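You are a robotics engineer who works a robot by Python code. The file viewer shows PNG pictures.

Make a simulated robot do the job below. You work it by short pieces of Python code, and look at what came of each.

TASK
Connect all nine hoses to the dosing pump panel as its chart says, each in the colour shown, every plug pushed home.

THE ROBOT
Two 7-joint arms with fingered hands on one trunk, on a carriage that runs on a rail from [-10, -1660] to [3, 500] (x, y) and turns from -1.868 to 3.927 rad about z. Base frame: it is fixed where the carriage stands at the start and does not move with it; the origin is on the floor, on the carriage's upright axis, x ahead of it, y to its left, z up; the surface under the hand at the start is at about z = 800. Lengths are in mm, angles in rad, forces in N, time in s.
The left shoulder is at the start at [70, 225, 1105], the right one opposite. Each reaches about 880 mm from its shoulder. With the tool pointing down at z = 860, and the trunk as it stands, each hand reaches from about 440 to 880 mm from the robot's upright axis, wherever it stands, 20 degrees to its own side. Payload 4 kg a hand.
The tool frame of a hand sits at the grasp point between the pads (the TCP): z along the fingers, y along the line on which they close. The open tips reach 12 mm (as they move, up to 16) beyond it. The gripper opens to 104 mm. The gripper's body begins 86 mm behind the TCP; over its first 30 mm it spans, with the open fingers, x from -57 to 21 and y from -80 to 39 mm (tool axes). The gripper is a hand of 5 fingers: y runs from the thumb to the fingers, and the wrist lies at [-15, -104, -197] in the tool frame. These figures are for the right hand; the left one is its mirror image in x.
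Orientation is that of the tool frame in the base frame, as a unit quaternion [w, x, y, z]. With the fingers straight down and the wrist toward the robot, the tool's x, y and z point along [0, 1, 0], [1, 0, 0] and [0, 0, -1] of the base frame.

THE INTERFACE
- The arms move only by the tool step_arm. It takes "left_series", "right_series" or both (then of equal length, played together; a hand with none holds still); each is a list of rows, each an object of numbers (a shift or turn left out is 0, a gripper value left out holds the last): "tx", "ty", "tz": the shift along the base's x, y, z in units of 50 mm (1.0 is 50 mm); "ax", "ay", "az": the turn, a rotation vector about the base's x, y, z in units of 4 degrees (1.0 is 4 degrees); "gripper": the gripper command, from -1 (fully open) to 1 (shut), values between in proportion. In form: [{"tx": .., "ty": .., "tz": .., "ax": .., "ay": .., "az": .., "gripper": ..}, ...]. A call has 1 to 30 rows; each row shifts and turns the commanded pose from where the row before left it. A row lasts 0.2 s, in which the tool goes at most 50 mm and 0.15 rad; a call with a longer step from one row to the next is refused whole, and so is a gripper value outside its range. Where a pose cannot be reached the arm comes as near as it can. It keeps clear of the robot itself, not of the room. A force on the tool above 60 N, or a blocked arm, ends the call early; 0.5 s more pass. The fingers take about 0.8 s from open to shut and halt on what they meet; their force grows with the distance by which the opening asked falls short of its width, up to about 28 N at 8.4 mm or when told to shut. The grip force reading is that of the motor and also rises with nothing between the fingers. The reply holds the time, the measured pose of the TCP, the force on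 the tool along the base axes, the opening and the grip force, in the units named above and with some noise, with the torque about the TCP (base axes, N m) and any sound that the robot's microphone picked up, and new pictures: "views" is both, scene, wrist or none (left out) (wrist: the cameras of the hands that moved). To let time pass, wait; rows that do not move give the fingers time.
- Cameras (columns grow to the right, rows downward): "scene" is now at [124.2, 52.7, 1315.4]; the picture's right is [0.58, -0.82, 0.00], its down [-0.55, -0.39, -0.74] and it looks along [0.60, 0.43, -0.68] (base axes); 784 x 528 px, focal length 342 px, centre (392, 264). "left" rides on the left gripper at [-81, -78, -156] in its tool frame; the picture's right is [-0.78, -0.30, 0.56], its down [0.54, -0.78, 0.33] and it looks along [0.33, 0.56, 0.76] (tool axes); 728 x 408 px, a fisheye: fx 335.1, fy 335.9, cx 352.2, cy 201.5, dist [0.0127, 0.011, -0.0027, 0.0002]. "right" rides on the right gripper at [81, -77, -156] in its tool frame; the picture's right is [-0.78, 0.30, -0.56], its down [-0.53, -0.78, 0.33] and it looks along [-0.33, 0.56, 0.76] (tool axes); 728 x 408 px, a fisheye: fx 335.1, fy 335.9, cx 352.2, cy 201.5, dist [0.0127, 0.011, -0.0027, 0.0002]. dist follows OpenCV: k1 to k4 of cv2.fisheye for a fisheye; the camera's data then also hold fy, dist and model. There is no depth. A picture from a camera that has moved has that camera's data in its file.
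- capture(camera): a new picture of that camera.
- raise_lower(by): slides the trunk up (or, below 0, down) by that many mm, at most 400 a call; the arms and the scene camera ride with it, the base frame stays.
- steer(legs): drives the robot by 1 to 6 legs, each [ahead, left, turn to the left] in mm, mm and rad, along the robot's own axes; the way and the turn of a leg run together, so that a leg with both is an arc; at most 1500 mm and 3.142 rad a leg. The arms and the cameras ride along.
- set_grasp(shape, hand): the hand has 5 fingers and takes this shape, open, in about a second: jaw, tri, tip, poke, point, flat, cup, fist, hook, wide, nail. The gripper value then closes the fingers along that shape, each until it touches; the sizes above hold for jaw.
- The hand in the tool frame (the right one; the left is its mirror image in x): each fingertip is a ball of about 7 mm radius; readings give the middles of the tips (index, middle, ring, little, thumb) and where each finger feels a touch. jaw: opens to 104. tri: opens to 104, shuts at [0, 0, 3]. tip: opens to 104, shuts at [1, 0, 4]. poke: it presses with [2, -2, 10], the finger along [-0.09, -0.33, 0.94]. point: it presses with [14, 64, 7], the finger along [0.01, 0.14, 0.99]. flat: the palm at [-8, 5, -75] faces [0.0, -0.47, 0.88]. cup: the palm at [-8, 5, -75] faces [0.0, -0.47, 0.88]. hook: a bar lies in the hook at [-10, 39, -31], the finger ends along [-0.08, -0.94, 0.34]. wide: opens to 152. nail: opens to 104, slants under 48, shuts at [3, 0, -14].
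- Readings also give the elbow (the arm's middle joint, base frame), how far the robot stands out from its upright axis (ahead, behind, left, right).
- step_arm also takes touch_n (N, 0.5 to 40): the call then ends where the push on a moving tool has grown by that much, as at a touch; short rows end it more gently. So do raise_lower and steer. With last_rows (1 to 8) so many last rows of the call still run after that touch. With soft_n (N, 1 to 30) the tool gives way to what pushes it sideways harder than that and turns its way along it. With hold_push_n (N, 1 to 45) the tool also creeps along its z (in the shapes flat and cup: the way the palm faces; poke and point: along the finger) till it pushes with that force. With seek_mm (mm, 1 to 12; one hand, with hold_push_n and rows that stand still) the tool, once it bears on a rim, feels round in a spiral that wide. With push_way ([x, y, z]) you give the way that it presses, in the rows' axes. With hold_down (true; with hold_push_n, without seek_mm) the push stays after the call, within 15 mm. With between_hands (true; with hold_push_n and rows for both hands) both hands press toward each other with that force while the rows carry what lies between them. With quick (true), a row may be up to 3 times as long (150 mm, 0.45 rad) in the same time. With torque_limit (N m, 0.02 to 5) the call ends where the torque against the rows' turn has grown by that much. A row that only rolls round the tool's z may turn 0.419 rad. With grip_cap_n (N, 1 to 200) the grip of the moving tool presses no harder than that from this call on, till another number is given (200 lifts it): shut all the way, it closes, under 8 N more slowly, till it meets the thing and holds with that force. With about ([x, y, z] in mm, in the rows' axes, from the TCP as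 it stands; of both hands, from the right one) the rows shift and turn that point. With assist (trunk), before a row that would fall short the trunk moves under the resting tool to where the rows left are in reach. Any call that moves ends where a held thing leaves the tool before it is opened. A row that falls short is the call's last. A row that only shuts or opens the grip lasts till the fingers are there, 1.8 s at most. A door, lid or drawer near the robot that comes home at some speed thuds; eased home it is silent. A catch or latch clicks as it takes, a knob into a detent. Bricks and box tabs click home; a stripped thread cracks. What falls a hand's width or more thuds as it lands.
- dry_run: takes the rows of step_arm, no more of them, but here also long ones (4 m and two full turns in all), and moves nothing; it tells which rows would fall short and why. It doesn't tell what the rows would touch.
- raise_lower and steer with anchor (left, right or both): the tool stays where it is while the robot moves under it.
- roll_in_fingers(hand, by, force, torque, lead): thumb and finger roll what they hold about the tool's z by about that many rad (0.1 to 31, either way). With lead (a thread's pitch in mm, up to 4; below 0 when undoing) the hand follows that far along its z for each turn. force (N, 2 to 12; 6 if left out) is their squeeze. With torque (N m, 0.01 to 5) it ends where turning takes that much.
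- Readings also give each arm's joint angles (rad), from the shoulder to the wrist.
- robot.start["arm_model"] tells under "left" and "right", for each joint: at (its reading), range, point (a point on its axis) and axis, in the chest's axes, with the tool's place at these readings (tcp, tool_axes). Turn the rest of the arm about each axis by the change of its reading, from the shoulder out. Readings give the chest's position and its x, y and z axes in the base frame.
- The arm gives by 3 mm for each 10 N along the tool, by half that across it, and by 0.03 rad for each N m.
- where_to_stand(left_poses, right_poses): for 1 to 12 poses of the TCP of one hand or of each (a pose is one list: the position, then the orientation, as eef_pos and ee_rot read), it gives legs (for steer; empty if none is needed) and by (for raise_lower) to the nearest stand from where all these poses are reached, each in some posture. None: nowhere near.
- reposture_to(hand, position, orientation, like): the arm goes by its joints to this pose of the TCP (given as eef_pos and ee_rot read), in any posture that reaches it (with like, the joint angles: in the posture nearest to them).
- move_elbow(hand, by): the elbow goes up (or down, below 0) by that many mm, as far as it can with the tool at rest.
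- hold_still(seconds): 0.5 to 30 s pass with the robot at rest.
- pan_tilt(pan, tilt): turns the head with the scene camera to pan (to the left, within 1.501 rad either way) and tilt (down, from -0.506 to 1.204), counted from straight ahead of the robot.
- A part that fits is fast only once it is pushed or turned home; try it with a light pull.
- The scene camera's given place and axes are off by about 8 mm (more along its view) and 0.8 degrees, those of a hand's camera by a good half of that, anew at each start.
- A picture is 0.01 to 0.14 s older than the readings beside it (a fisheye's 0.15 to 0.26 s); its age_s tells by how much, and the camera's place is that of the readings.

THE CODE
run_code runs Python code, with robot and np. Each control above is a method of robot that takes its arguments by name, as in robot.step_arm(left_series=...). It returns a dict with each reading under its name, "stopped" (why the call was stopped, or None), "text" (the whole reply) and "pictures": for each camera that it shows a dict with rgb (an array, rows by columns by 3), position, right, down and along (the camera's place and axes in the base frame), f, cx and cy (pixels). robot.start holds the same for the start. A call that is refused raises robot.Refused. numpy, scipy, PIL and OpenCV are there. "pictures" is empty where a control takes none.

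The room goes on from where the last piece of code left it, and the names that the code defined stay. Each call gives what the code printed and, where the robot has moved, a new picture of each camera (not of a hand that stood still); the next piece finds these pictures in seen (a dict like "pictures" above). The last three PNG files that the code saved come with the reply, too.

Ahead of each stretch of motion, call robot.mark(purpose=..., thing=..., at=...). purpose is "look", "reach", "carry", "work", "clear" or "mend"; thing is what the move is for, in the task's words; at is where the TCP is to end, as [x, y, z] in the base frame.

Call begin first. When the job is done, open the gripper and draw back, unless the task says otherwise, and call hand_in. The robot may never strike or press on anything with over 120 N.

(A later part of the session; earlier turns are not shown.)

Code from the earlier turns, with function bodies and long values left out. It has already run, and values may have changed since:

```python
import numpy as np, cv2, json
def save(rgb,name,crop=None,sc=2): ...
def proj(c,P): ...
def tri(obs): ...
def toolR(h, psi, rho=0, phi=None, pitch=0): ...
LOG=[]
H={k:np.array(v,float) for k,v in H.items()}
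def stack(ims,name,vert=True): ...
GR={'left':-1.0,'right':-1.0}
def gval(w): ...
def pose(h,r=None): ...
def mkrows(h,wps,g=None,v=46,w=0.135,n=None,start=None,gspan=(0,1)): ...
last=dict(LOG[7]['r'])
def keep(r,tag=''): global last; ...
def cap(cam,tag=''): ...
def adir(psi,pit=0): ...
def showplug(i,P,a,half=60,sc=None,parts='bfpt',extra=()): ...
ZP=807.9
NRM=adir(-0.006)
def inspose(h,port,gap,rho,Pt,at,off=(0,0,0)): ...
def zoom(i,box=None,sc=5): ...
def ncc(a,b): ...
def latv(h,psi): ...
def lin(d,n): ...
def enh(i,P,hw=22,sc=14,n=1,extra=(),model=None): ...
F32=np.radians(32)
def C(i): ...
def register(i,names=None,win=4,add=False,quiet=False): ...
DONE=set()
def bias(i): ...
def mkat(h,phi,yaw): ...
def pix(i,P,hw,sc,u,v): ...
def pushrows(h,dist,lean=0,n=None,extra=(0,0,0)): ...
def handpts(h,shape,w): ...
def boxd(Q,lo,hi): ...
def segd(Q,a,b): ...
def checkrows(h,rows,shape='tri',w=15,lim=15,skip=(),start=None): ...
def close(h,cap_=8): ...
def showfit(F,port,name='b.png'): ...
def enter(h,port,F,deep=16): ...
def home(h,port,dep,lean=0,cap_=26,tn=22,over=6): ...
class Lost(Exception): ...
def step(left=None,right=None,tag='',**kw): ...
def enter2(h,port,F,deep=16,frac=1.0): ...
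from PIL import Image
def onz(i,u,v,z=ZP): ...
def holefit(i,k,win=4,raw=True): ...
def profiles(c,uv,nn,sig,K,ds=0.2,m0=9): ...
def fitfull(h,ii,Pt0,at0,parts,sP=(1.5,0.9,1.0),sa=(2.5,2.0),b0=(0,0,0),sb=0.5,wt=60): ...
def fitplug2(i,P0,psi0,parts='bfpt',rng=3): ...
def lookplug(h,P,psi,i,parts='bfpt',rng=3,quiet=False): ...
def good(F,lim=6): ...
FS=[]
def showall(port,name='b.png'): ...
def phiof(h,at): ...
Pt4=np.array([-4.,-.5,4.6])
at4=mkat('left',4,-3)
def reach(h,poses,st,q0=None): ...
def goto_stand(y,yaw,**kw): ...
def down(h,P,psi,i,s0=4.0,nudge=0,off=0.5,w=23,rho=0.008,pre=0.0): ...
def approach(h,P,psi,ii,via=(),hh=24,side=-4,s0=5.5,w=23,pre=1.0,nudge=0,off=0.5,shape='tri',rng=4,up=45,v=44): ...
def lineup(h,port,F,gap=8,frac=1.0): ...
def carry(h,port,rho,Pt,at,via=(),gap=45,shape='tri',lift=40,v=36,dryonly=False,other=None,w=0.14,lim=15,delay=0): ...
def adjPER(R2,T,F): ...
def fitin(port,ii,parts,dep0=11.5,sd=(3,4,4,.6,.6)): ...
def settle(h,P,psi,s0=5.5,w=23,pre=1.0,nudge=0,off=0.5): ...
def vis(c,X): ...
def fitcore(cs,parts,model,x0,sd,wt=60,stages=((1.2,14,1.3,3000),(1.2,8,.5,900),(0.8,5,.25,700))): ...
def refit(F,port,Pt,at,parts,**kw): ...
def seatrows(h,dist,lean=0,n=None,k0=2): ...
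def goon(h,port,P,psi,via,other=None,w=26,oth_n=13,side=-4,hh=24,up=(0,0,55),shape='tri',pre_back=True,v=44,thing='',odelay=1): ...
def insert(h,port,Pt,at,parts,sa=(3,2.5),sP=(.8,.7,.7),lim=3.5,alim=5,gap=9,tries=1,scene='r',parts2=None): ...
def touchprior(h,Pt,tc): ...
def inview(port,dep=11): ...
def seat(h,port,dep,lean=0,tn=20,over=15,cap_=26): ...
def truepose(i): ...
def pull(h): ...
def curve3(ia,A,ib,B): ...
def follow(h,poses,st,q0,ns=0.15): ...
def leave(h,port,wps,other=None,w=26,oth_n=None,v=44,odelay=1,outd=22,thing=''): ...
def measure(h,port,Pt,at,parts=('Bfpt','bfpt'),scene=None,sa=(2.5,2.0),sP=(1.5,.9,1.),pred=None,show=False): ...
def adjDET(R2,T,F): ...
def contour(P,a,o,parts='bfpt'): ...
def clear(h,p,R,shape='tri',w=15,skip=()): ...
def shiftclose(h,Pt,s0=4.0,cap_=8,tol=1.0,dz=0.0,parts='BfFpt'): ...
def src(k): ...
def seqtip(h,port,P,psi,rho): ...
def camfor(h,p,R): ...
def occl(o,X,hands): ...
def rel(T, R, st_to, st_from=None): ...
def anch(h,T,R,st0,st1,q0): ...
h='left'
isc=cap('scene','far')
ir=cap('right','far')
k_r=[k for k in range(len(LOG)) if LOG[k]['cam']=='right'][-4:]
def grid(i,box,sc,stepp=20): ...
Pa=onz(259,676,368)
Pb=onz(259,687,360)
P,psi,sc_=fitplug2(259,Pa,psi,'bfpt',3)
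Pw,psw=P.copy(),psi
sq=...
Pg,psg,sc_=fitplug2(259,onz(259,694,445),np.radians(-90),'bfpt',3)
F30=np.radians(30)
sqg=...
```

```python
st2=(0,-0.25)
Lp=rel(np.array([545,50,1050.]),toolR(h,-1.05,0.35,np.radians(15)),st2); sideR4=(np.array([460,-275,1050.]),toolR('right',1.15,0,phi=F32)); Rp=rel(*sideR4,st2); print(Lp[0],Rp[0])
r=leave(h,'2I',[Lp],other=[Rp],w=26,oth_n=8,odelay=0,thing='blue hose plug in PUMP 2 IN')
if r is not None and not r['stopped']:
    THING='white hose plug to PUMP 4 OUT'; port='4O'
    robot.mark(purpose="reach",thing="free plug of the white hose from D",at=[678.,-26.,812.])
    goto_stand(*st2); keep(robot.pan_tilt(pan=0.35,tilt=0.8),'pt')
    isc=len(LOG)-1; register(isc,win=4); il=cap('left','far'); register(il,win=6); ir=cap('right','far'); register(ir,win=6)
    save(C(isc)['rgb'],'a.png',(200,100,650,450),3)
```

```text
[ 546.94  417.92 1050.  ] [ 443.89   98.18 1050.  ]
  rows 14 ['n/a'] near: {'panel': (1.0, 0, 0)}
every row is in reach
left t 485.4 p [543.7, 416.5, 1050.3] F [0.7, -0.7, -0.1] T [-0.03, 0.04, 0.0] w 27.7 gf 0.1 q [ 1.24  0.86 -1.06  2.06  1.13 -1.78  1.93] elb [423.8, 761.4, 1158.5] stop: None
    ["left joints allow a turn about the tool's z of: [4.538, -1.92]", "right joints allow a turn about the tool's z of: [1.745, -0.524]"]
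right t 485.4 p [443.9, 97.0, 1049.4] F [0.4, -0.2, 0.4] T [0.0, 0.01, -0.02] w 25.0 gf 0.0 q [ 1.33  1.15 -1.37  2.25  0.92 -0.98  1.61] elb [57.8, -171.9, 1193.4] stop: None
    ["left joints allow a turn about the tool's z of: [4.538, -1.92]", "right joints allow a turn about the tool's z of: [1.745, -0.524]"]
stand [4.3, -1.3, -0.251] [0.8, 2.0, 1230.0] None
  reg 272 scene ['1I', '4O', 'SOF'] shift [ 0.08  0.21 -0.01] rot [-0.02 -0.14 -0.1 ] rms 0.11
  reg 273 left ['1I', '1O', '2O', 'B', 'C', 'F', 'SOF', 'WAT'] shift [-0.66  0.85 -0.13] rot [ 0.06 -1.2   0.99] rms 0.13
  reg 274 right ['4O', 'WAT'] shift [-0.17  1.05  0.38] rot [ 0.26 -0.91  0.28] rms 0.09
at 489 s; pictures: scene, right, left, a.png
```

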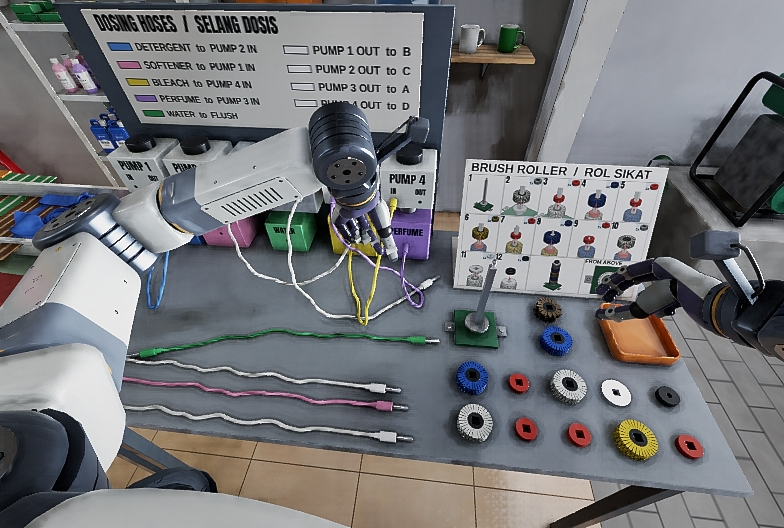

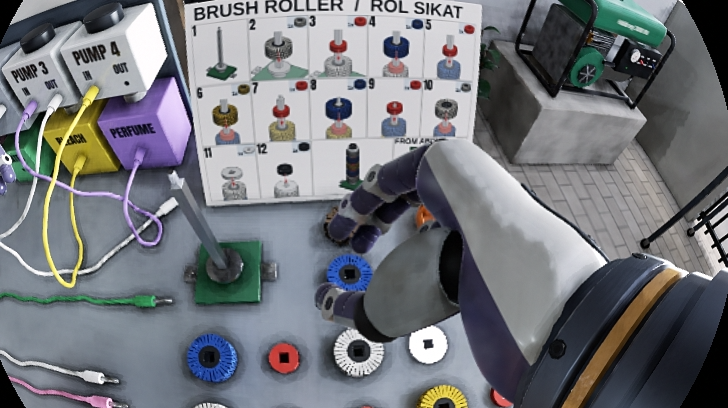

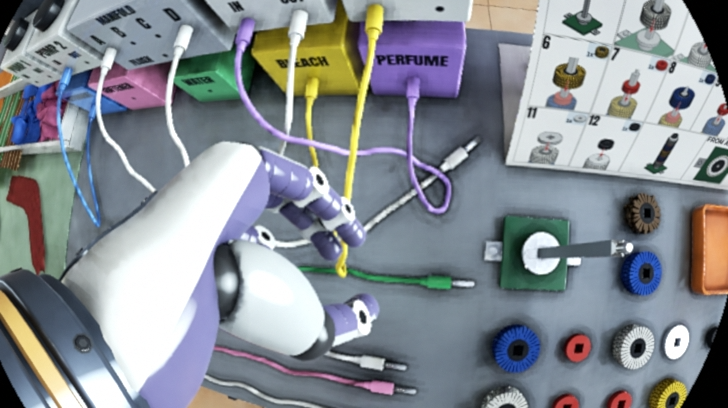

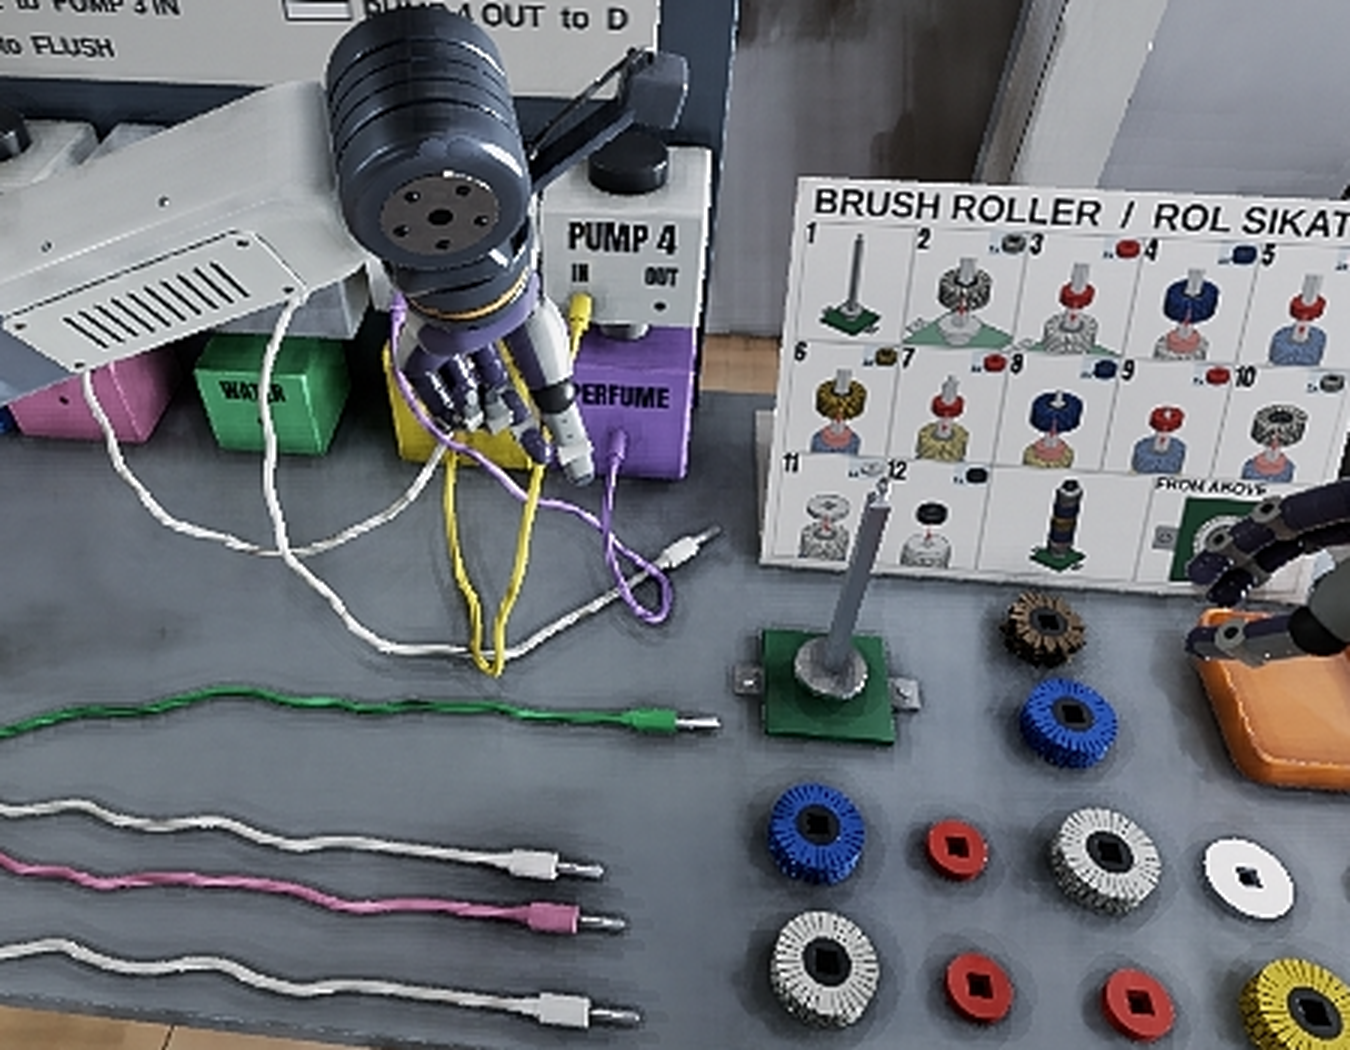

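```python
PUR=curve3(il,[(412,110),(411,150),(414,182),(424,204),(437,211),(447,200),(447,180),(432,168),(410,153),(380,151),(345,152),(300,141),(265,125),(243,90),(242,50)],ir,[(137,167),(126,205),(130,228),(146,244),(158,238),(157,222),(140,209),(125,201),(100,194),(70,192),(40,180),(22,160),(18,140),(24,118)]); print(PUR.round())
YEL=curve3(il,[(373,40),(365,80),(356,140),(348,200),(345,245),(342,272)],ir,[(84,105),(65,140),(52,180),(45,220),(50,262),(66,285)]); print(YEL.round())
print(tri([(C(il),629,247),(C(ir),174,174),(C(isc),200+885/3,100+482/3)]))
P,psi,sc_=fitplug2(il,Pw,psw,'bfpt',2); print(P,np.degrees(psi),sc_)
print(onz(il,539,254,815),onz(ir,224,266,815))
# wrist body outline in scene picture
p,R=pose('left'); W=p+R@[15,-104,-197]; im=zoom(isc,(270,80,450,280),5).copy(); uv=proj(C(isc),W); d=np.linalg.norm(W-C(isc)['position']); zc=(W-C(isc)['position'])@C(isc)['along']
cv2.circle(im,(int((uv[0]-270)*5),int((uv[1]-80)*5)),int(62*342/zc*5),(255,0,0),1); cv2.circle(im,(int((uv[0]-270)*5),int((uv[1]-80)*5)),3,(255,0,0),-1); Image.fromarray(im).save('a.png'); print(W,d)
```

```text
[[728.  31. 846.]
 [675.  29. 845.]
 [638.  24. 835.]
 [619.  10. 791.]
 [608.  -7. 815.]
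 [624. -19. 806.]
 [636. -14. 866.]
 [655.   3. 840.]
 [686.  33. 797.]
 [665.  64. 866.]
 [655.  98. 891.]
 [660. 145. 910.]
 [655. 157. 970.]
 [694. 190. 970.]
 [732. 192. 987.]]
[[731.  59. 987.]
 [692.  64. 982.]
 [640.  68. 973.]
 [592.  74. 955.]
 [554.  78. 932.]
 [525.  95. 863.]]
(array([ 563.49, -140.67, 1014.9 ]), [array([-0.6, -0. ]), array([-0.3, -0.7]), array([0.3, 0.3])])
[680.01 -27.95 807.9 ] -46.25678904627778 0.5242849158256678
[ 562.54 -141.47  815.  ] [ 568.18 -134.64  815.  ]
[ 479.37   87.16 1261.21] 408.7372518386245
at 489 s; pictures: a.png
```

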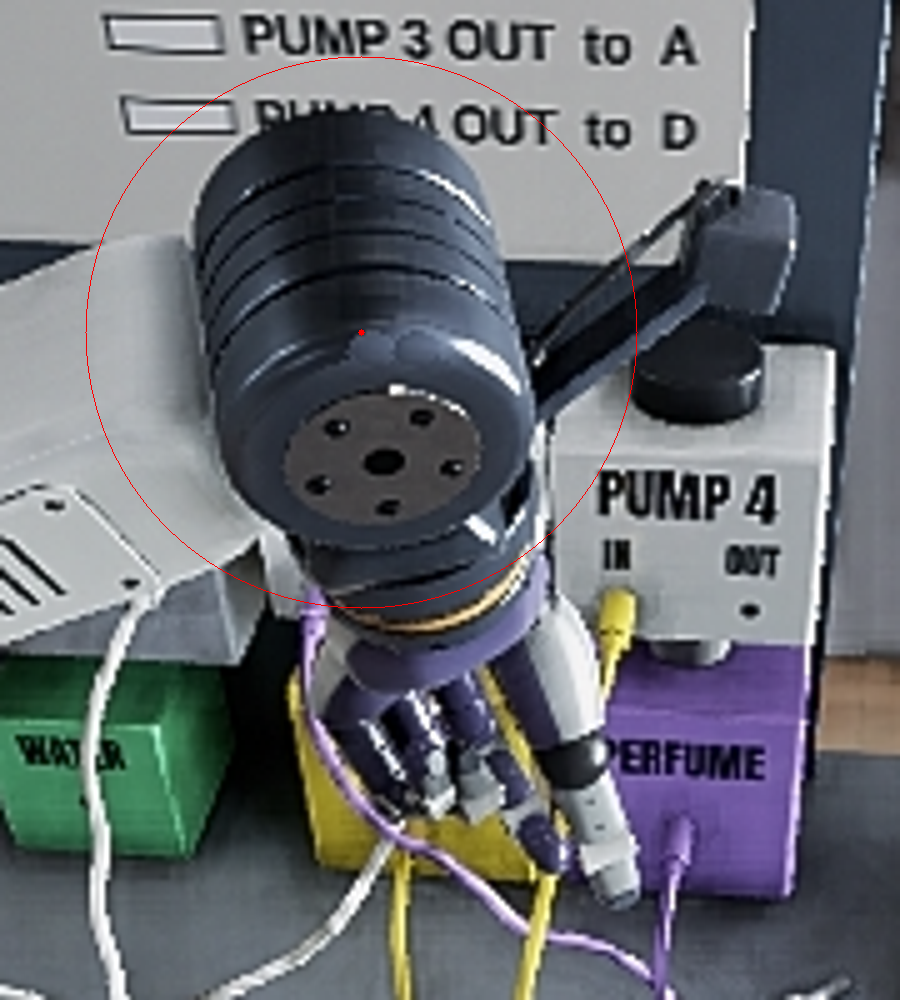

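```python
psh=psi-np.radians(12); PHI=np.radians(4); Rg=toolR(h,psh); T=np.array([P[0],P[1],ZP+4+24])-adir(psh)*4-3*latv(h,psh)
rows=mkrows(h,[(np.array([640,-20,985.]),toolR(h,psh,0.15,np.radians(8)),50),(T+[0,-2,50],Rg,40),(T,Rg)],g=gval(27),gspan=(0,0.5),v=40)
if checkrows(h,rows,'tri',27,lim=40):
    r=step(left=rows); ip=cap(h,'pre'); P,psi=lookplug(h,P,psi,ip); Image.fromarray(showplug(ip,P,adir(psi))).save('a.png')
    ir=cap('right','pre'); save(C(ir)['rgb'],'b.png',(0,60,300,300),3)
```

```text
rows 10 ['every row is in reach'] near: {'post': (12.0, 21, 9), 'PER': (31.0, 7, 9)}
left t 492.2 p [676.0, -24.5, 837.1] F [0.7, -0.1, 0.2] T [0.02, 0.0, -0.03] w 28.0 gf 0.2 q [ 1.13  0.37 -1.46  1.29  0.54 -1.48  1.84] elb [434.3, 228.6, 1092.1] stop: None
    ["left joints allow a turn about the tool's z of: [1.396, -1.047]"]
  plug [680.12 -27.35 807.9 ] psi -46.5 sc 0.47 in tool [-3.05  2.46 28.46] bias [-0.6   0.18 -1.02]
at 492 s; pictures: scene, left, a.png, b.png
```

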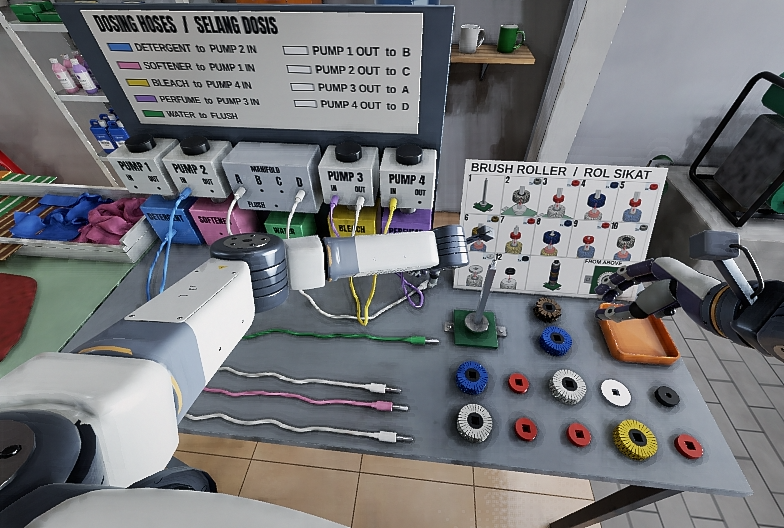

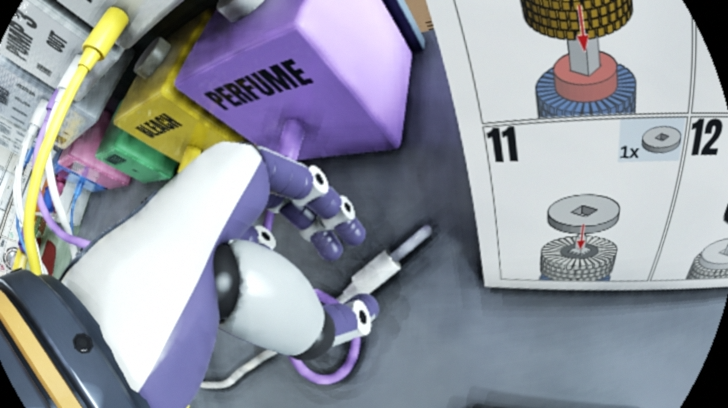

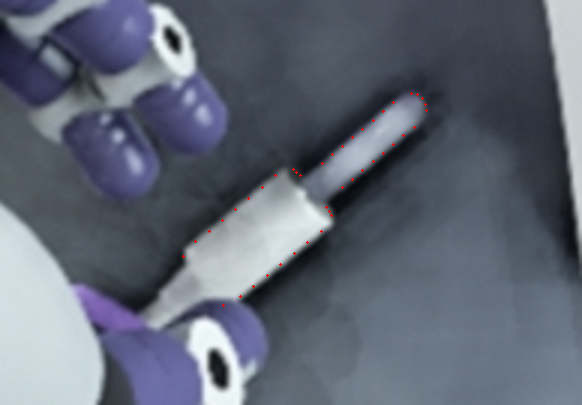

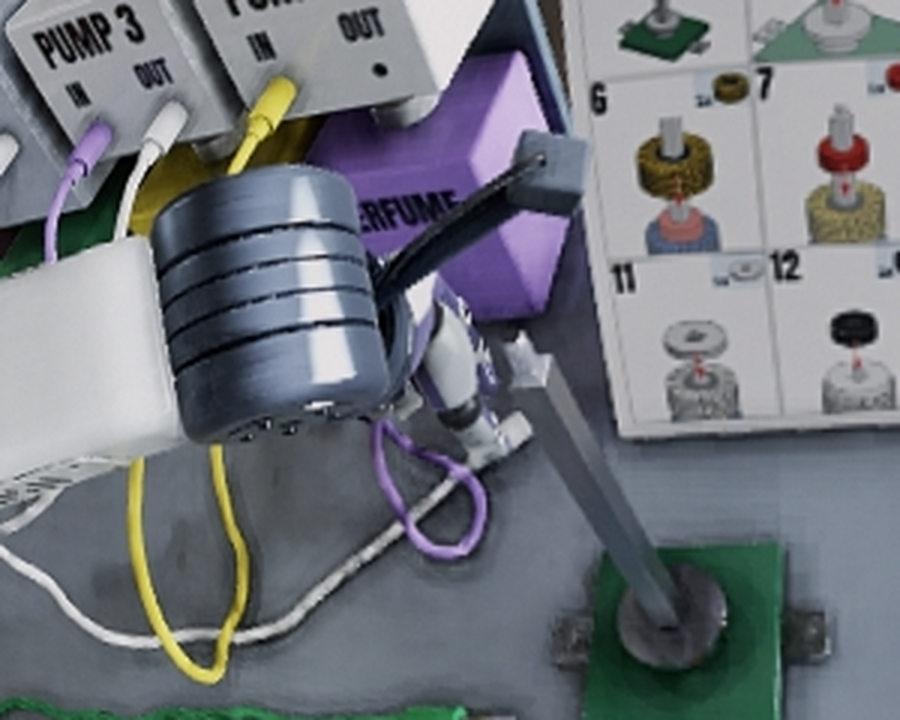

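```python
psh=psi-np.radians(10)
i0=down(h,P,psh,ip,s0=4.3,pre=1.0,off=0.3,w=26); P,psi=lookplug(h,P,psi,i0,parts='Bfpt',rng=1.5); p,R=truepose(i0); Pt=R.T@(P-p); print('s',Pt@mkat(h,4,0))
Image.fromarray(showplug(i0,P,adir(psi))).save('a.png')
via=[(np.array([655,-32,885.]),toolR(h,-0.9,0.15),35),(np.array([590,-25,950.]),toolR(h,-0.45,0.4),40)]
carry(h,port,0.5,Pt4,mkat(h,3,-1),via=via,lift=30,gap=45,dryonly=True,lim=30)
T,Ri=inspose(h,port,10,0.5,Pt4,at4); c_=camfor('right',*pose('right')); X=[H[port]-NRM*d for d in (0,10,20,30,40,53,66)]
print(occl(c_['position'],X,[(h,T,Ri,'tri',15)]),occl(C(isc)['position'],X,[(h,T,Ri,'tri',15)]))
```

```text
left t 493.3 p [678.3, -23.1, 814.6] F [0.0, -0.3, -0.3] T [0.01, 0.01, -0.01] w 24.9 gf 0.2 q [ 1.1   0.34 -1.46  1.22  0.52 -1.45  1.86] elb [430.6, 220.2, 1084.5] stop: None
    ["left joints allow a turn about the tool's z of: [1.396, -1.047]"]
left t 494.9 p [678.1, -23.6, 813.4] F [0.2, 0.6, 1.7] T [0.05, -0.02, -0.02] w 25.2 gf 0.0 q [ 1.09  0.34 -1.46  1.21  0.51 -1.45  1.86] elb [431.6, 217.6, 1079.7] stop: stopped in row 5 (left hand): the force on the tool changed by as much as was asked; the commanded pose now lies on the row's line, as far along as the tool got
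    ['left_touch: [-, [12.9, 17.2, 11.8], -, -, -]', "left joints allow a turn about the tool's z of: [1.396, -1.047]", "stopped in row 5 (left hand): the force on the tool changed by as much as was asked; the commanded pose now lies on the row's line, as far along as the tool got"]
  plug [679.7  -28.21 807.9 ] psi -46.8 sc 0.52 in tool [-4.21 -0.96  5.58] bias [-0.13 -0.26 -0.22]
s 4.584370633858987
  at home: {'panel': (2.0, 0), '4I': (7.0, 2)}
['every row is in reach']
  rows 12 ['every row is in reach'] near: {'post': (11.0, 21, 0), 'PER': (29.0, 7, 0)}
['every row is in reach']
[16, 12, 8, 2, -4, -1, 7] [2, 0, 1, 4, 5, 5, 7]
at 495 s; pictures: scene, left, a.png
```

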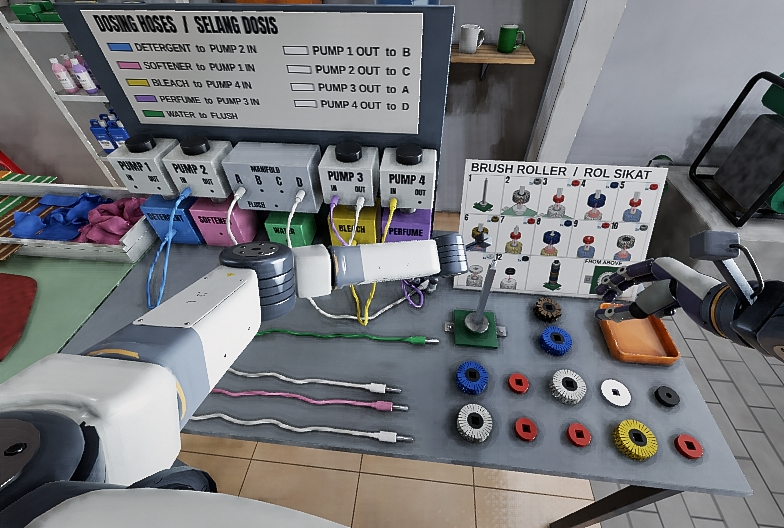

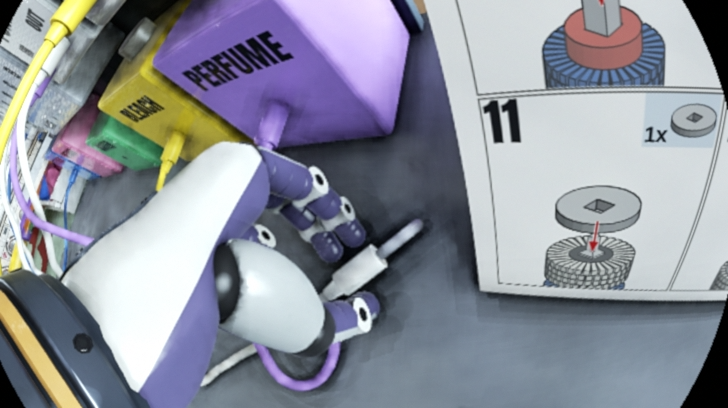

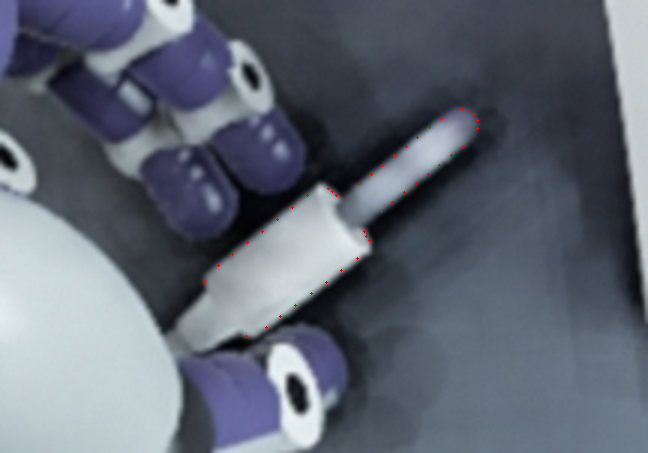

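```python
tc,Pt,at=shiftclose(h,Pt,s0=3.7,dz=1.4,tol=0.6); print(tc)
dep=None; FS.clear()
try:
    assert tc and tc[0] and tc[1] and tc[4] and abs(Pt[0])<5.0
    Pt=touchprior(h,Pt,tc)+[0,0,0.6]; at=mkat(h,1,-1)
    r=carry(h,port,0.5,Pt,at,via=via,lift=30,gap=42,v=38)
    if not r['stopped']:
        dep,F=insert(h,port,Pt,at,('BfFpt','bfpt'),parts2=('bfpt','bfpt'),scene=None,sa=(3.5,2.5))
        if dep and dep>8:
            sn=seat(h,port,dep,lean=7)
            if sn: pf=pull(h)
finally: showall(port)
```

```text
left t 496.0 p [678.5, -24.5, 812.9] F [0.8, 0.2, 3.7] T [0.0, -0.01, 0.01] w 7.3 gf 0.0 q [ 1.09  0.33 -1.46  1.2   0.52 -1.45  1.85] elb [430.6, 216.3, 1083.4] stop: None
    ['left_touch: [[-8.1, 9.5, 7.6], [11.4, 9.2, 10.4], -, -, [1.2, -7.9, 5.5]]', "left joints allow a turn about the tool's z of: [1.396, -1.047]"]
  held [-4.03 -0.22  6.04] [-0.99  0.12  0.07] s 4.4 sc 0.45
[[-8.1, 9.5, 7.6], [11.4, 9.2, 10.4], None, None, [1.2, -7.9, 5.5]]
left t 499.9 p [677.6, 2.9, 986.7] F [0.3, 0.0, -0.5] T [0.0, -0.03, 0.02] w 6.9 gf 8.7 q [ 1.32  0.43 -1.17  1.17  1.14 -1.86  2.48] elb [450.8, 241.9, 1161.4] stop: None
    ['left_touch: [[-8.9, 6.2, 4.2], [9.3, 6.6, 3.9], -, -, [1.2, -8.0, 4.5]]', "left joints allow a turn about the tool's z of: [2.094, -1.222]"]
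  reg 279 left ['4O'] shift [-2.12  1.19 -0.25] rot [-0.03 -0.65 -0.02] rms 0.06
  fit [-4.1  -2.04  5.46  0.11 -3.64  0.52 -0.71 -0.  ] sc [0.44 0.47]
  t 499.9 tip-hole [-43.03  -2.85  -1.38] axis err deg [-2.3   2.32]
left t 501.2 p [711.6, 1.9, 991.7] F [0.1, 0.4, -0.6] T [-0.02, 0.0, -0.01] w 7.0 gf 8.1 q [ 1.38  0.33 -1.17  0.9   1.13 -1.84  2.37] elb [457.7, 209.6, 1176.8] stop: None
    ['left_touch: [[-9.4, 5.9, 4.0], [9.0, 8.1, 5.2], -, -, [1.3, -7.9, 5.0]]', "left joints allow a turn about the tool's z of: [2.094, -0.524]"]
  no holes in 281
  pred-cam [-1.85  1.74 -0.86] read-cam [-1.59 -1.32  0.08]
  fit [-4.2  -2.32  5.54 -1.61 -4.02 -0.93 -0.    0.17] sc [0.38 0.41]
  t 501.2 tip-hole [-7.96 -1.32  2.44] axis err deg [0.83 1.72]
left t 503.8 p [734.7, 5.2, 990.4] F [-3.7, -0.1, -0.1] T [0.01, -0.03, -0.02] w 6.9 gf 8.1 q [ 1.43  0.22 -1.18  0.61  1.11 -1.8   2.19] elb [458.9, 169.3, 1189.5] stop: None
    ['left_touch: [[-7.8, 5.4, 5.0], [9.4, 6.7, 4.5], -, -, [0.9, -8.0, 5.4]]', "left joints allow a turn about the tool's z of: [3.316, -0.175]"]
  depth 15.0
left t 506.3 p [757.0, 4.6, 995.5] F [-12.1, 3.0, 5.3] T [0.0, -0.11, 0.14] w 7.4 gf 5.0 q [ 1.44  0.21 -1.18  0.59  1.05 -1.72  2.25] elb [459.9, 166.6, 1193.9] stop: stopped in row 7 (left hand): the force on the tool changed by as much as was asked; the commanded pose now lies on the row's line, as far along as the tool got
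    ['left_touch: [[-9.1, 5.8, 5.7], [8.4, 6.0, 5.3], -, -, [3.9, -4.7, 5.7]]', "left joints allow a turn about the tool's z of: [2.094, 0.0]", "stopped in row 7 (left hand): the force on the tool changed by as much as was asked; the commanded pose now lies on the row's line, as far along as the tool got"]
  no snap
at 506 s; pictures: scene, left, b.png
```

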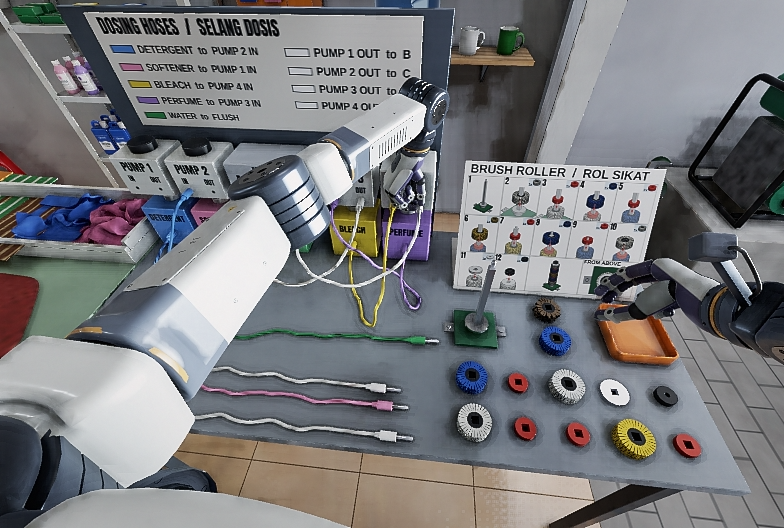

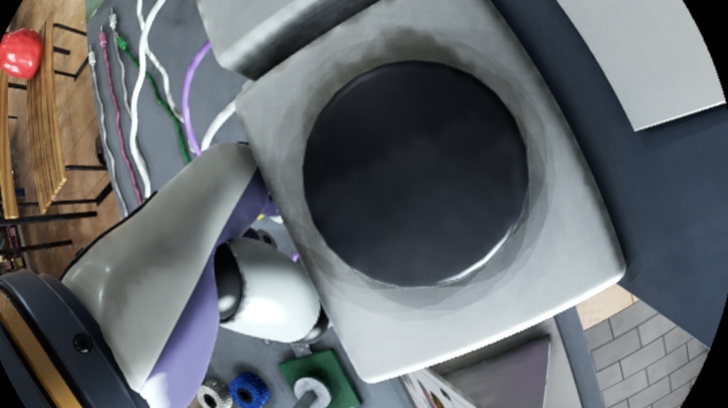

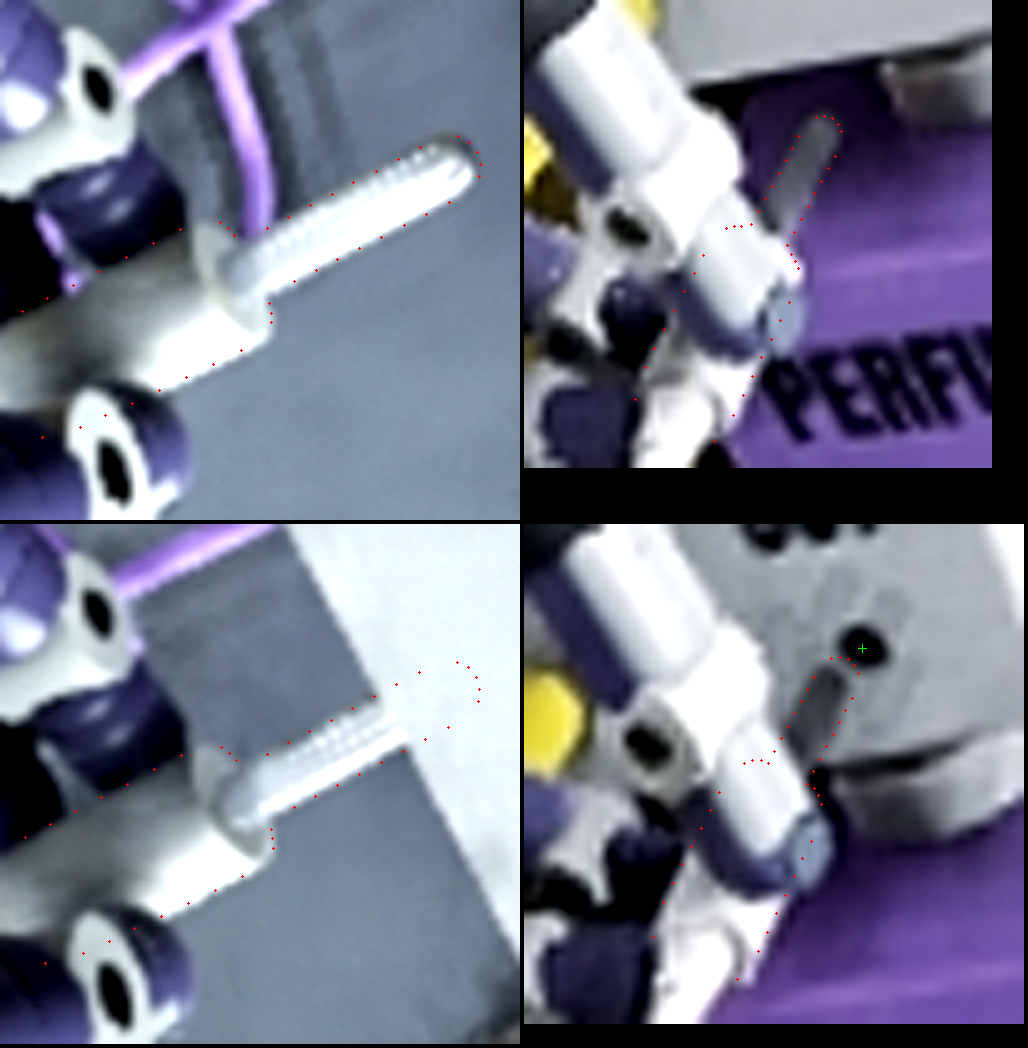

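```python
ir=cap('right','jam'); isc=cap('scene','jam'); register(ir,win=3,names=['WAT','B','C','F','SOF']); register(isc,win=3)
Pm=H[port]-NRM*16
stack([enh(ir,Pm,24,12,n=3,model=(H[port]-NRM*14,NRM),extra=[H[port]]),enh(isc,Pm,24,12,n=3,model=(H[port]-NRM*14,NRM),extra=[H[port]])],'a.png',False)
p,R=pose(h); print(p,R@mkat(h,4,0),last['left_fingertips'],last['left_ft_force'],last['left_finger_force'])
print('tips',[(p+R@np.array(t)).round(1) for t in last['left_fingertips']])
```

```text
reg 283 right ['WAT'] shift [ 0.15 -0.05  0.07] rot [0.11 0.06 0.17] rms 0.02
  reg 284 scene ['1I', '1O', '2O'] shift [0.01 0.21 0.16] rot [ 0.19 -0.27  0.04] rms 0.04
[757.    4.6 995.5] [ 1.    0.07 -0.02] [[-7.8, 7.3, 3.1], [9.3, 10.8, 3.1], [25.0, -6.8, -58.8], [35.8, -8.0, -64.7], [4.2, -8.8, 2.2]] [-12.1, 3.0, 5.3] 5.0
tips [array([764.5,  10.4, 989.7]), array([747.3,  11.6, 987.2]), array([ 727.4,   23.6, 1049.2]), array([ 716.2,   24.2, 1054.5]), array([753.6,  -4.6, 997.6])]
at 506 s; pictures: a.png
```

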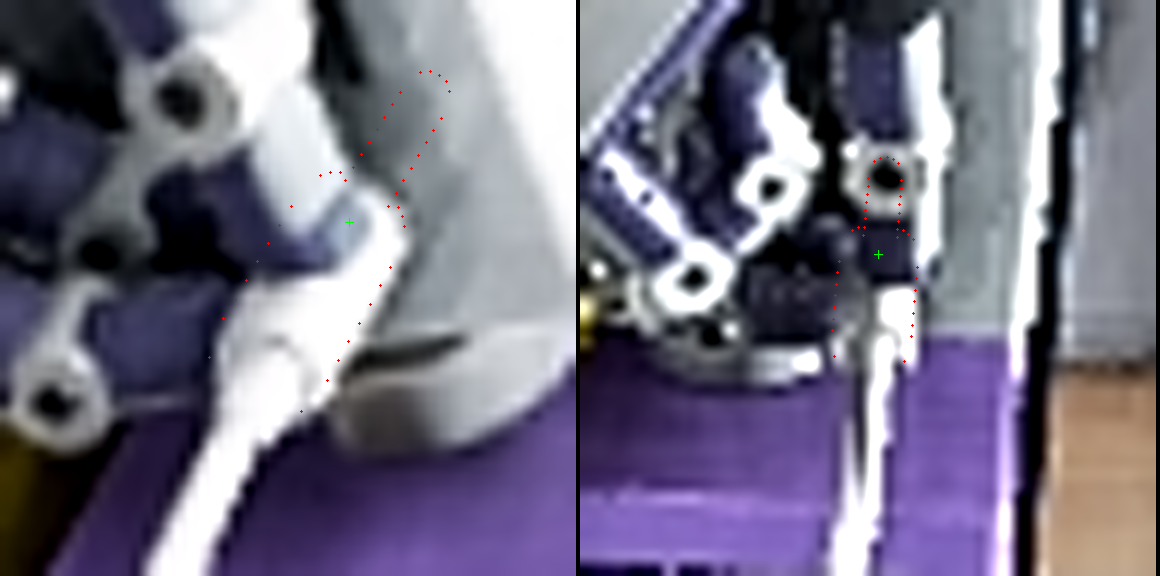

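```python
Rn=toolR(h,-0.006,0.5,np.radians(8)); Tn=H[port]-NRM*16.5-Rn@np.array([-5.5,-1.0,3.8]); print(Tn)
robot.mark(purpose="work",thing="white hose plug into PUMP 4 OUT",at=[float(v) for v in Tn+NRM*3])
rows=[dict(gripper=gval(20),tx=-0.08),dict(gripper=gval(21))]; p,R=pose(h); GR[h]=gval(21)
r=step(left=rows); p,R=pose(h)
r=step(left=mkrows(h,[(Tn,Rn)],v=6,w=0.05)+[dict(gripper=1.0)],grip_cap_n=8); tc=r['left_touch']; print(tc)
zz=np.mean([t[2] for t in tc if t]); print('touch z',zz)
if tc[0] and tc[4] and 2.5<zz<5.0:
    r=step(left=pushrows(h,18,0,n=5),touch_n=19,grip_cap_n=24); sn='snap' in r['text']; print(sn,r['left_fingertips'])
    if sn: pf=pull(h)
inview(port,30)
```

```text
[746.08   2.92 988.95]
left t 507.6 p [756.2, 5.0, 995.2] F [-3.1, -2.8, 3.7] T [0.16, -0.11, 0.03] w 24.1 gf 7.6 q [ 1.43  0.22 -1.18  0.63  1.05 -1.73  2.27] elb [460.0, 170.5, 1193.6] stop: None
    ['left_touch: [[-17.0, 28.6, -9.2], [8.7, 49.0, -24.2], -, -, [-18.1, -28.9, -64.4]]', "left joints allow a turn about the tool's z of: [2.094, -0.175]"]
left t 509.1 p [746.2, 2.3, 990.3] F [1.7, -1.0, 6.2] T [0.15, 0.01, 0.0] w 18.5 gf 8.6 q [ 1.38  0.32 -1.18  0.87  1.02 -1.71  2.36] elb [458.0, 207.0, 1172.4] stop: None
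    ['left_touch: [[-7.9, 7.8, 3.8], [7.4, 49.9, -28.6], -, -, [-0.3, -6.6, 2.3]]', "left joints allow a turn about the tool's z of: [2.094, -0.349]"]
[[-7.9, 7.8, 3.8], [7.4, 49.9, -28.6], None, None, [-0.3, -6.6, 2.3]]
touch z -7.5
at 509 s; pictures: scene, left, a.png
```

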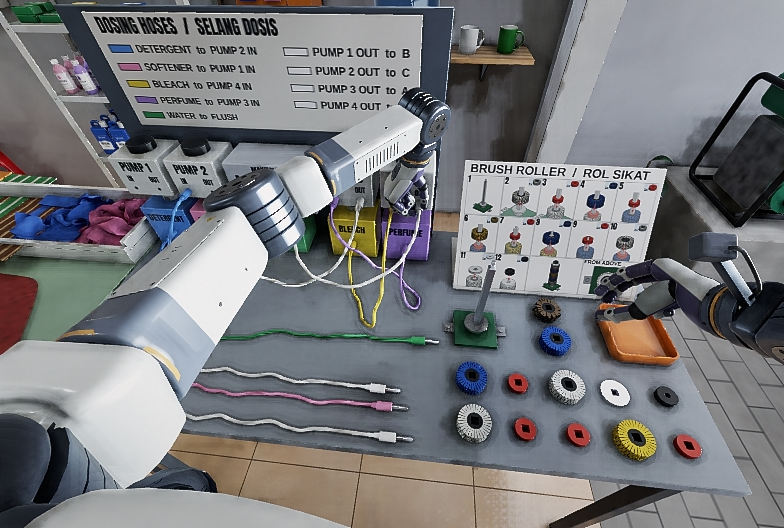

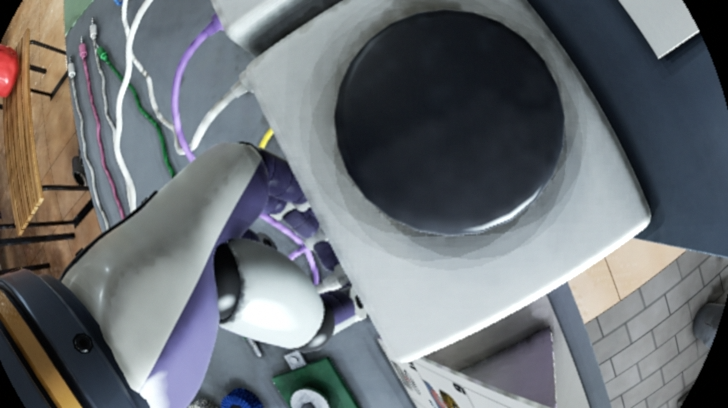

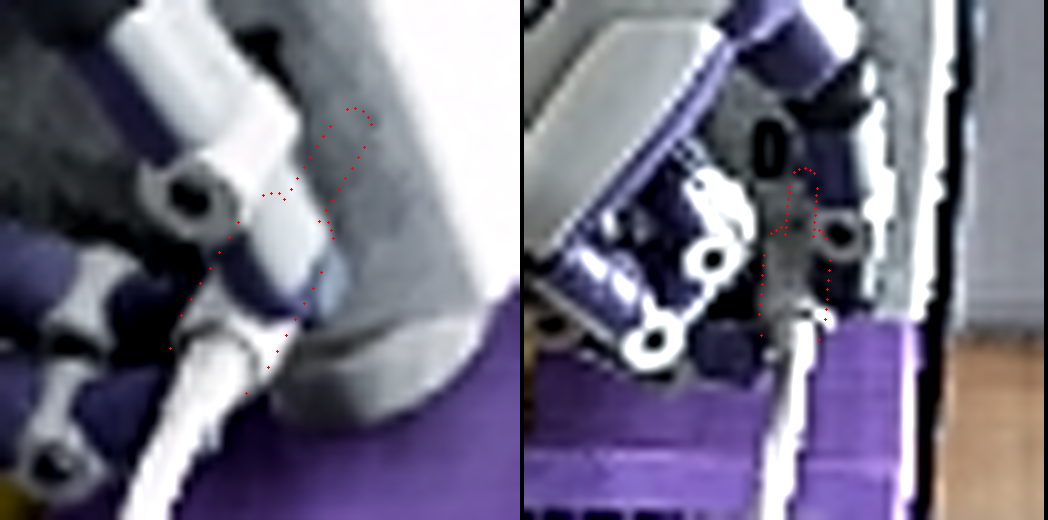

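```python
print(last['left_fingertips'])
Rn=toolR(h,-0.006,0.28,np.radians(8)); Tn=H[port]-NRM*15.5-Rn@np.array([-5.0,-0.6,3.8]); print(Tn)
rows=mkrows(h,[(Tn,Rn)],v=6,w=0.07); rows[0]['gripper']=gval(19)
r=step(left=rows+[dict(gripper=1.0)],grip_cap_n=8); tc=r['left_touch']; print(tc,r['left_fingertips'])
zz=np.mean([t[2] for t in tc if t]); print('touch z',zz)
if tc[0] and tc[4] and 2.5<zz<5.0:
    r=step(left=pushrows(h,18,0,n=5),touch_n=19,grip_cap_n=24); sn='snap' in r['text']; print(sn,r['left_fingertips'])
    if sn: pf=pull(h)
inview(port,30)
```

```text
[[-7.5, 13.8, 2.2], [8.9, 13.6, 3.4], [24.8, -4.9, -63.4], [35.9, -6.5, -69.1], [-0.7, -12.7, 1.6]]
[747.57   2.02 989.59]
left t 511.9 p [748.6, 4.5, 984.2] F [-0.6, 0.1, 0.0] T [0.01, 0.01, 0.0] w 14.3 gf 2.7 q [ 1.42  0.18 -1.28  0.7   0.93 -1.78  2.32] elb [457.3, 160.8, 1188.3] stop: None
    ['left_touch: [-, [9.0, 2.7, 2.4], -, -, [-1.4, -10.8, 1.3]]', "left joints allow a turn about the tool's z of: [2.094, -0.175]"]
[None, [9.0, 2.7, 2.4], None, None, [-1.4, -10.8, 1.3]] [[-8.8, 15.7, 3.8], [9.2, 8.9, 5.0], [23.2, -6.6, -56.0], [35.8, -8.5, -62.4], [0.1, -18.3, 3.2]]
touch z 1.85
at 512 s; pictures: scene, left, a.png
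```

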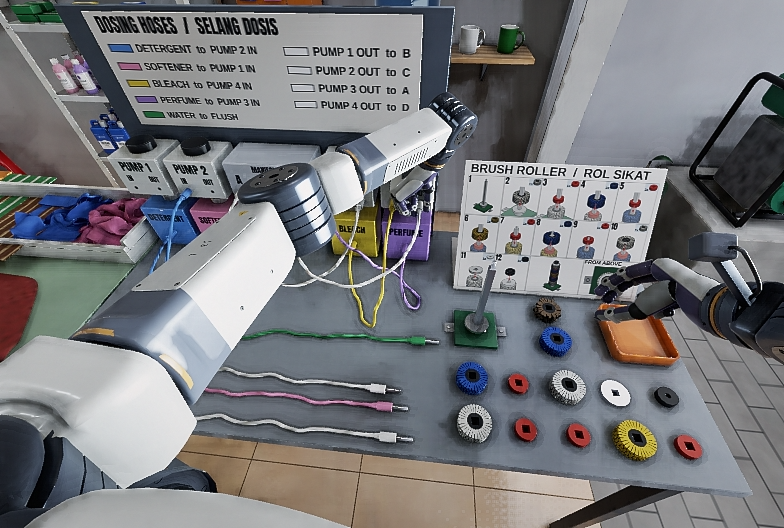

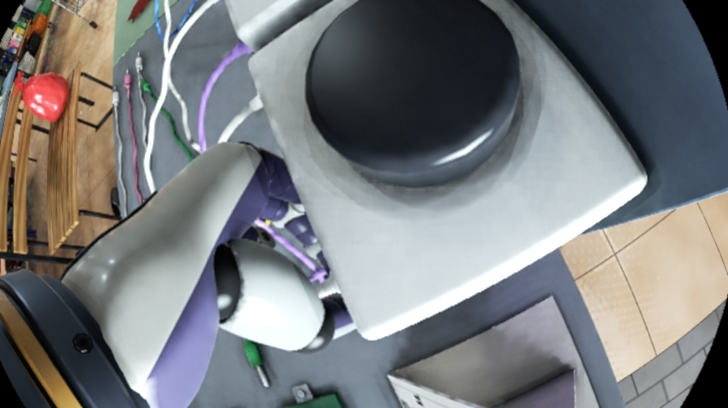

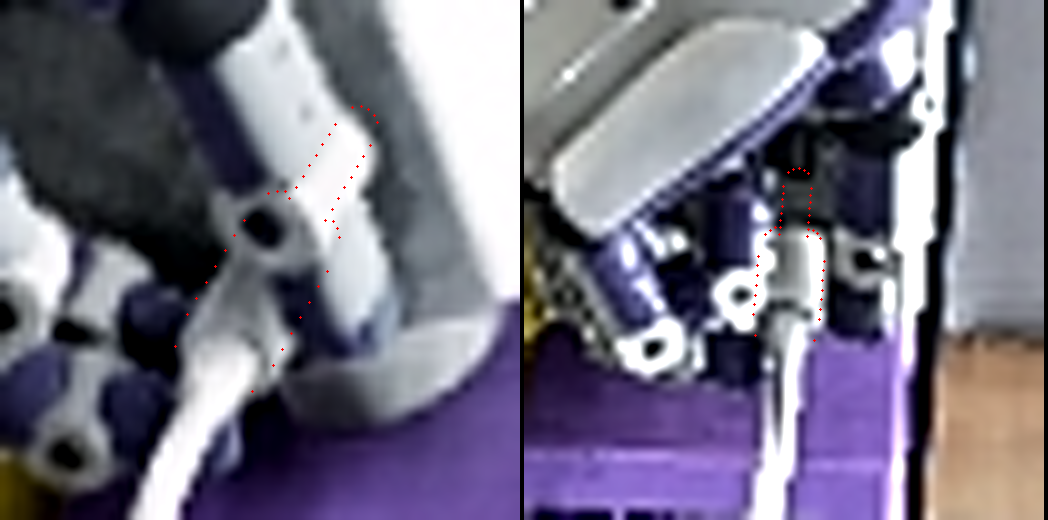

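```python
p,R=pose(h); d=Tn+[0.5,0,0]-p; print(d)
rows=lin(d,3); rows[0]['gripper']=gval(21)
r=step(left=rows+[{},dict(gripper=1.0)],grip_cap_n=8); tc=r['left_touch']; print(tc,r['left_fingertips'])
zz=np.mean([t[2] for t in tc if t]); print('touch z',zz)
if tc[0] and tc[4] and 2.3<zz<5.0:
    r=step(left=pushrows(h,17,0,n=5),touch_n=19,grip_cap_n=24); sn='snap' in r['text']; print(sn,r['left_fingertips'])
    if sn: pf=pull(h)
inview(port,30)
```

```text
[-0.53 -2.48  5.39]
left t 514.2 p [749.1, 0.9, 987.2] F [-0.3, 1.4, -0.8] T [0.02, -0.02, 0.02] w 10.9 gf 8.2 q [ 1.43  0.18 -1.28  0.69  0.93 -1.79  2.32] elb [455.2, 154.5, 1189.7] stop: None
    ['left_mean force: [-0.06, 1.33, -0.46]', 'left_touch: [[-8.0, 6.8, 3.9], [8.4, 6.4, 3.5], -, -, [-0.3, -7.7, 2.2]]', 'right_mean force: [0.1, -0.08, 0.24]', "left joints allow a turn about the tool's z of: [2.094, -0.175]"]
[[-8.0, 6.8, 3.9], [8.4, 6.4, 3.5], None, None, [-0.3, -7.7, 2.2]] [[-8.2, 12.4, 3.9], [9.2, 11.3, 5.1], [25.1, -7.2, -60.1], [35.9, -8.2, -64.9], [0.0, -13.0, 3.0]]
touch z 3.2000000000000006
left t 515.9 p [753.7, 0.8, 987.9] F [-6.6, 1.6, 0.4] T [0.02, -0.05, 0.13] w 8.2 gf 24.2 q [ 1.44  0.13 -1.27  0.58  0.92 -1.76  2.27] elb [456.6, 139.3, 1196.3] stop: stopped in row 5 (left hand): the force on the tool changed by as much as was asked; the commanded pose now lies on the row's line, as far along as the tool got
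    ['left_touch: [[-9.6, 7.1, 3.5], [11.2, 6.7, 2.6], -, -, [2.7, -7.6, 1.8]]', "left joints allow a turn about the tool's z of: [2.094, 0.0]", 'heard: snap', "stopped in row 5 (left hand): the force on the tool changed by as much as was asked; the commanded pose now lies on the row's line, as far along as the tool got"]
True [[-8.2, 10.3, 4.0], [11.3, 11.5, 4.9], [25.0, -5.4, -66.7], [36.9, -5.2, -70.7], [2.8, -12.1, 2.1]]
left t 517.2 p [749.8, 0.4, 986.6] F [-0.1, 0.4, -0.1] T [-0.02, 0.0, 0.04] w 6.5 gf 24.0 q [ 1.43  0.16 -1.27  0.66  0.92 -1.79  2.3 ] elb [456.0, 149.4, 1188.8] stop: None
    ['left_mean force: [2.78, 0.39, 0.67]', 'left_touch: [[-11.2, 6.7, 2.7], [4.2, 6.5, 2.6], -, -, [-0.8, -6.9, 1.4]]', 'right_mean force: [0.19, -0.02, 0.17]', "left joints allow a turn about the tool's z of: [2.269, -0.175]"]
  pull force 2.8
at 517 s; pictures: scene, left, a.png
```

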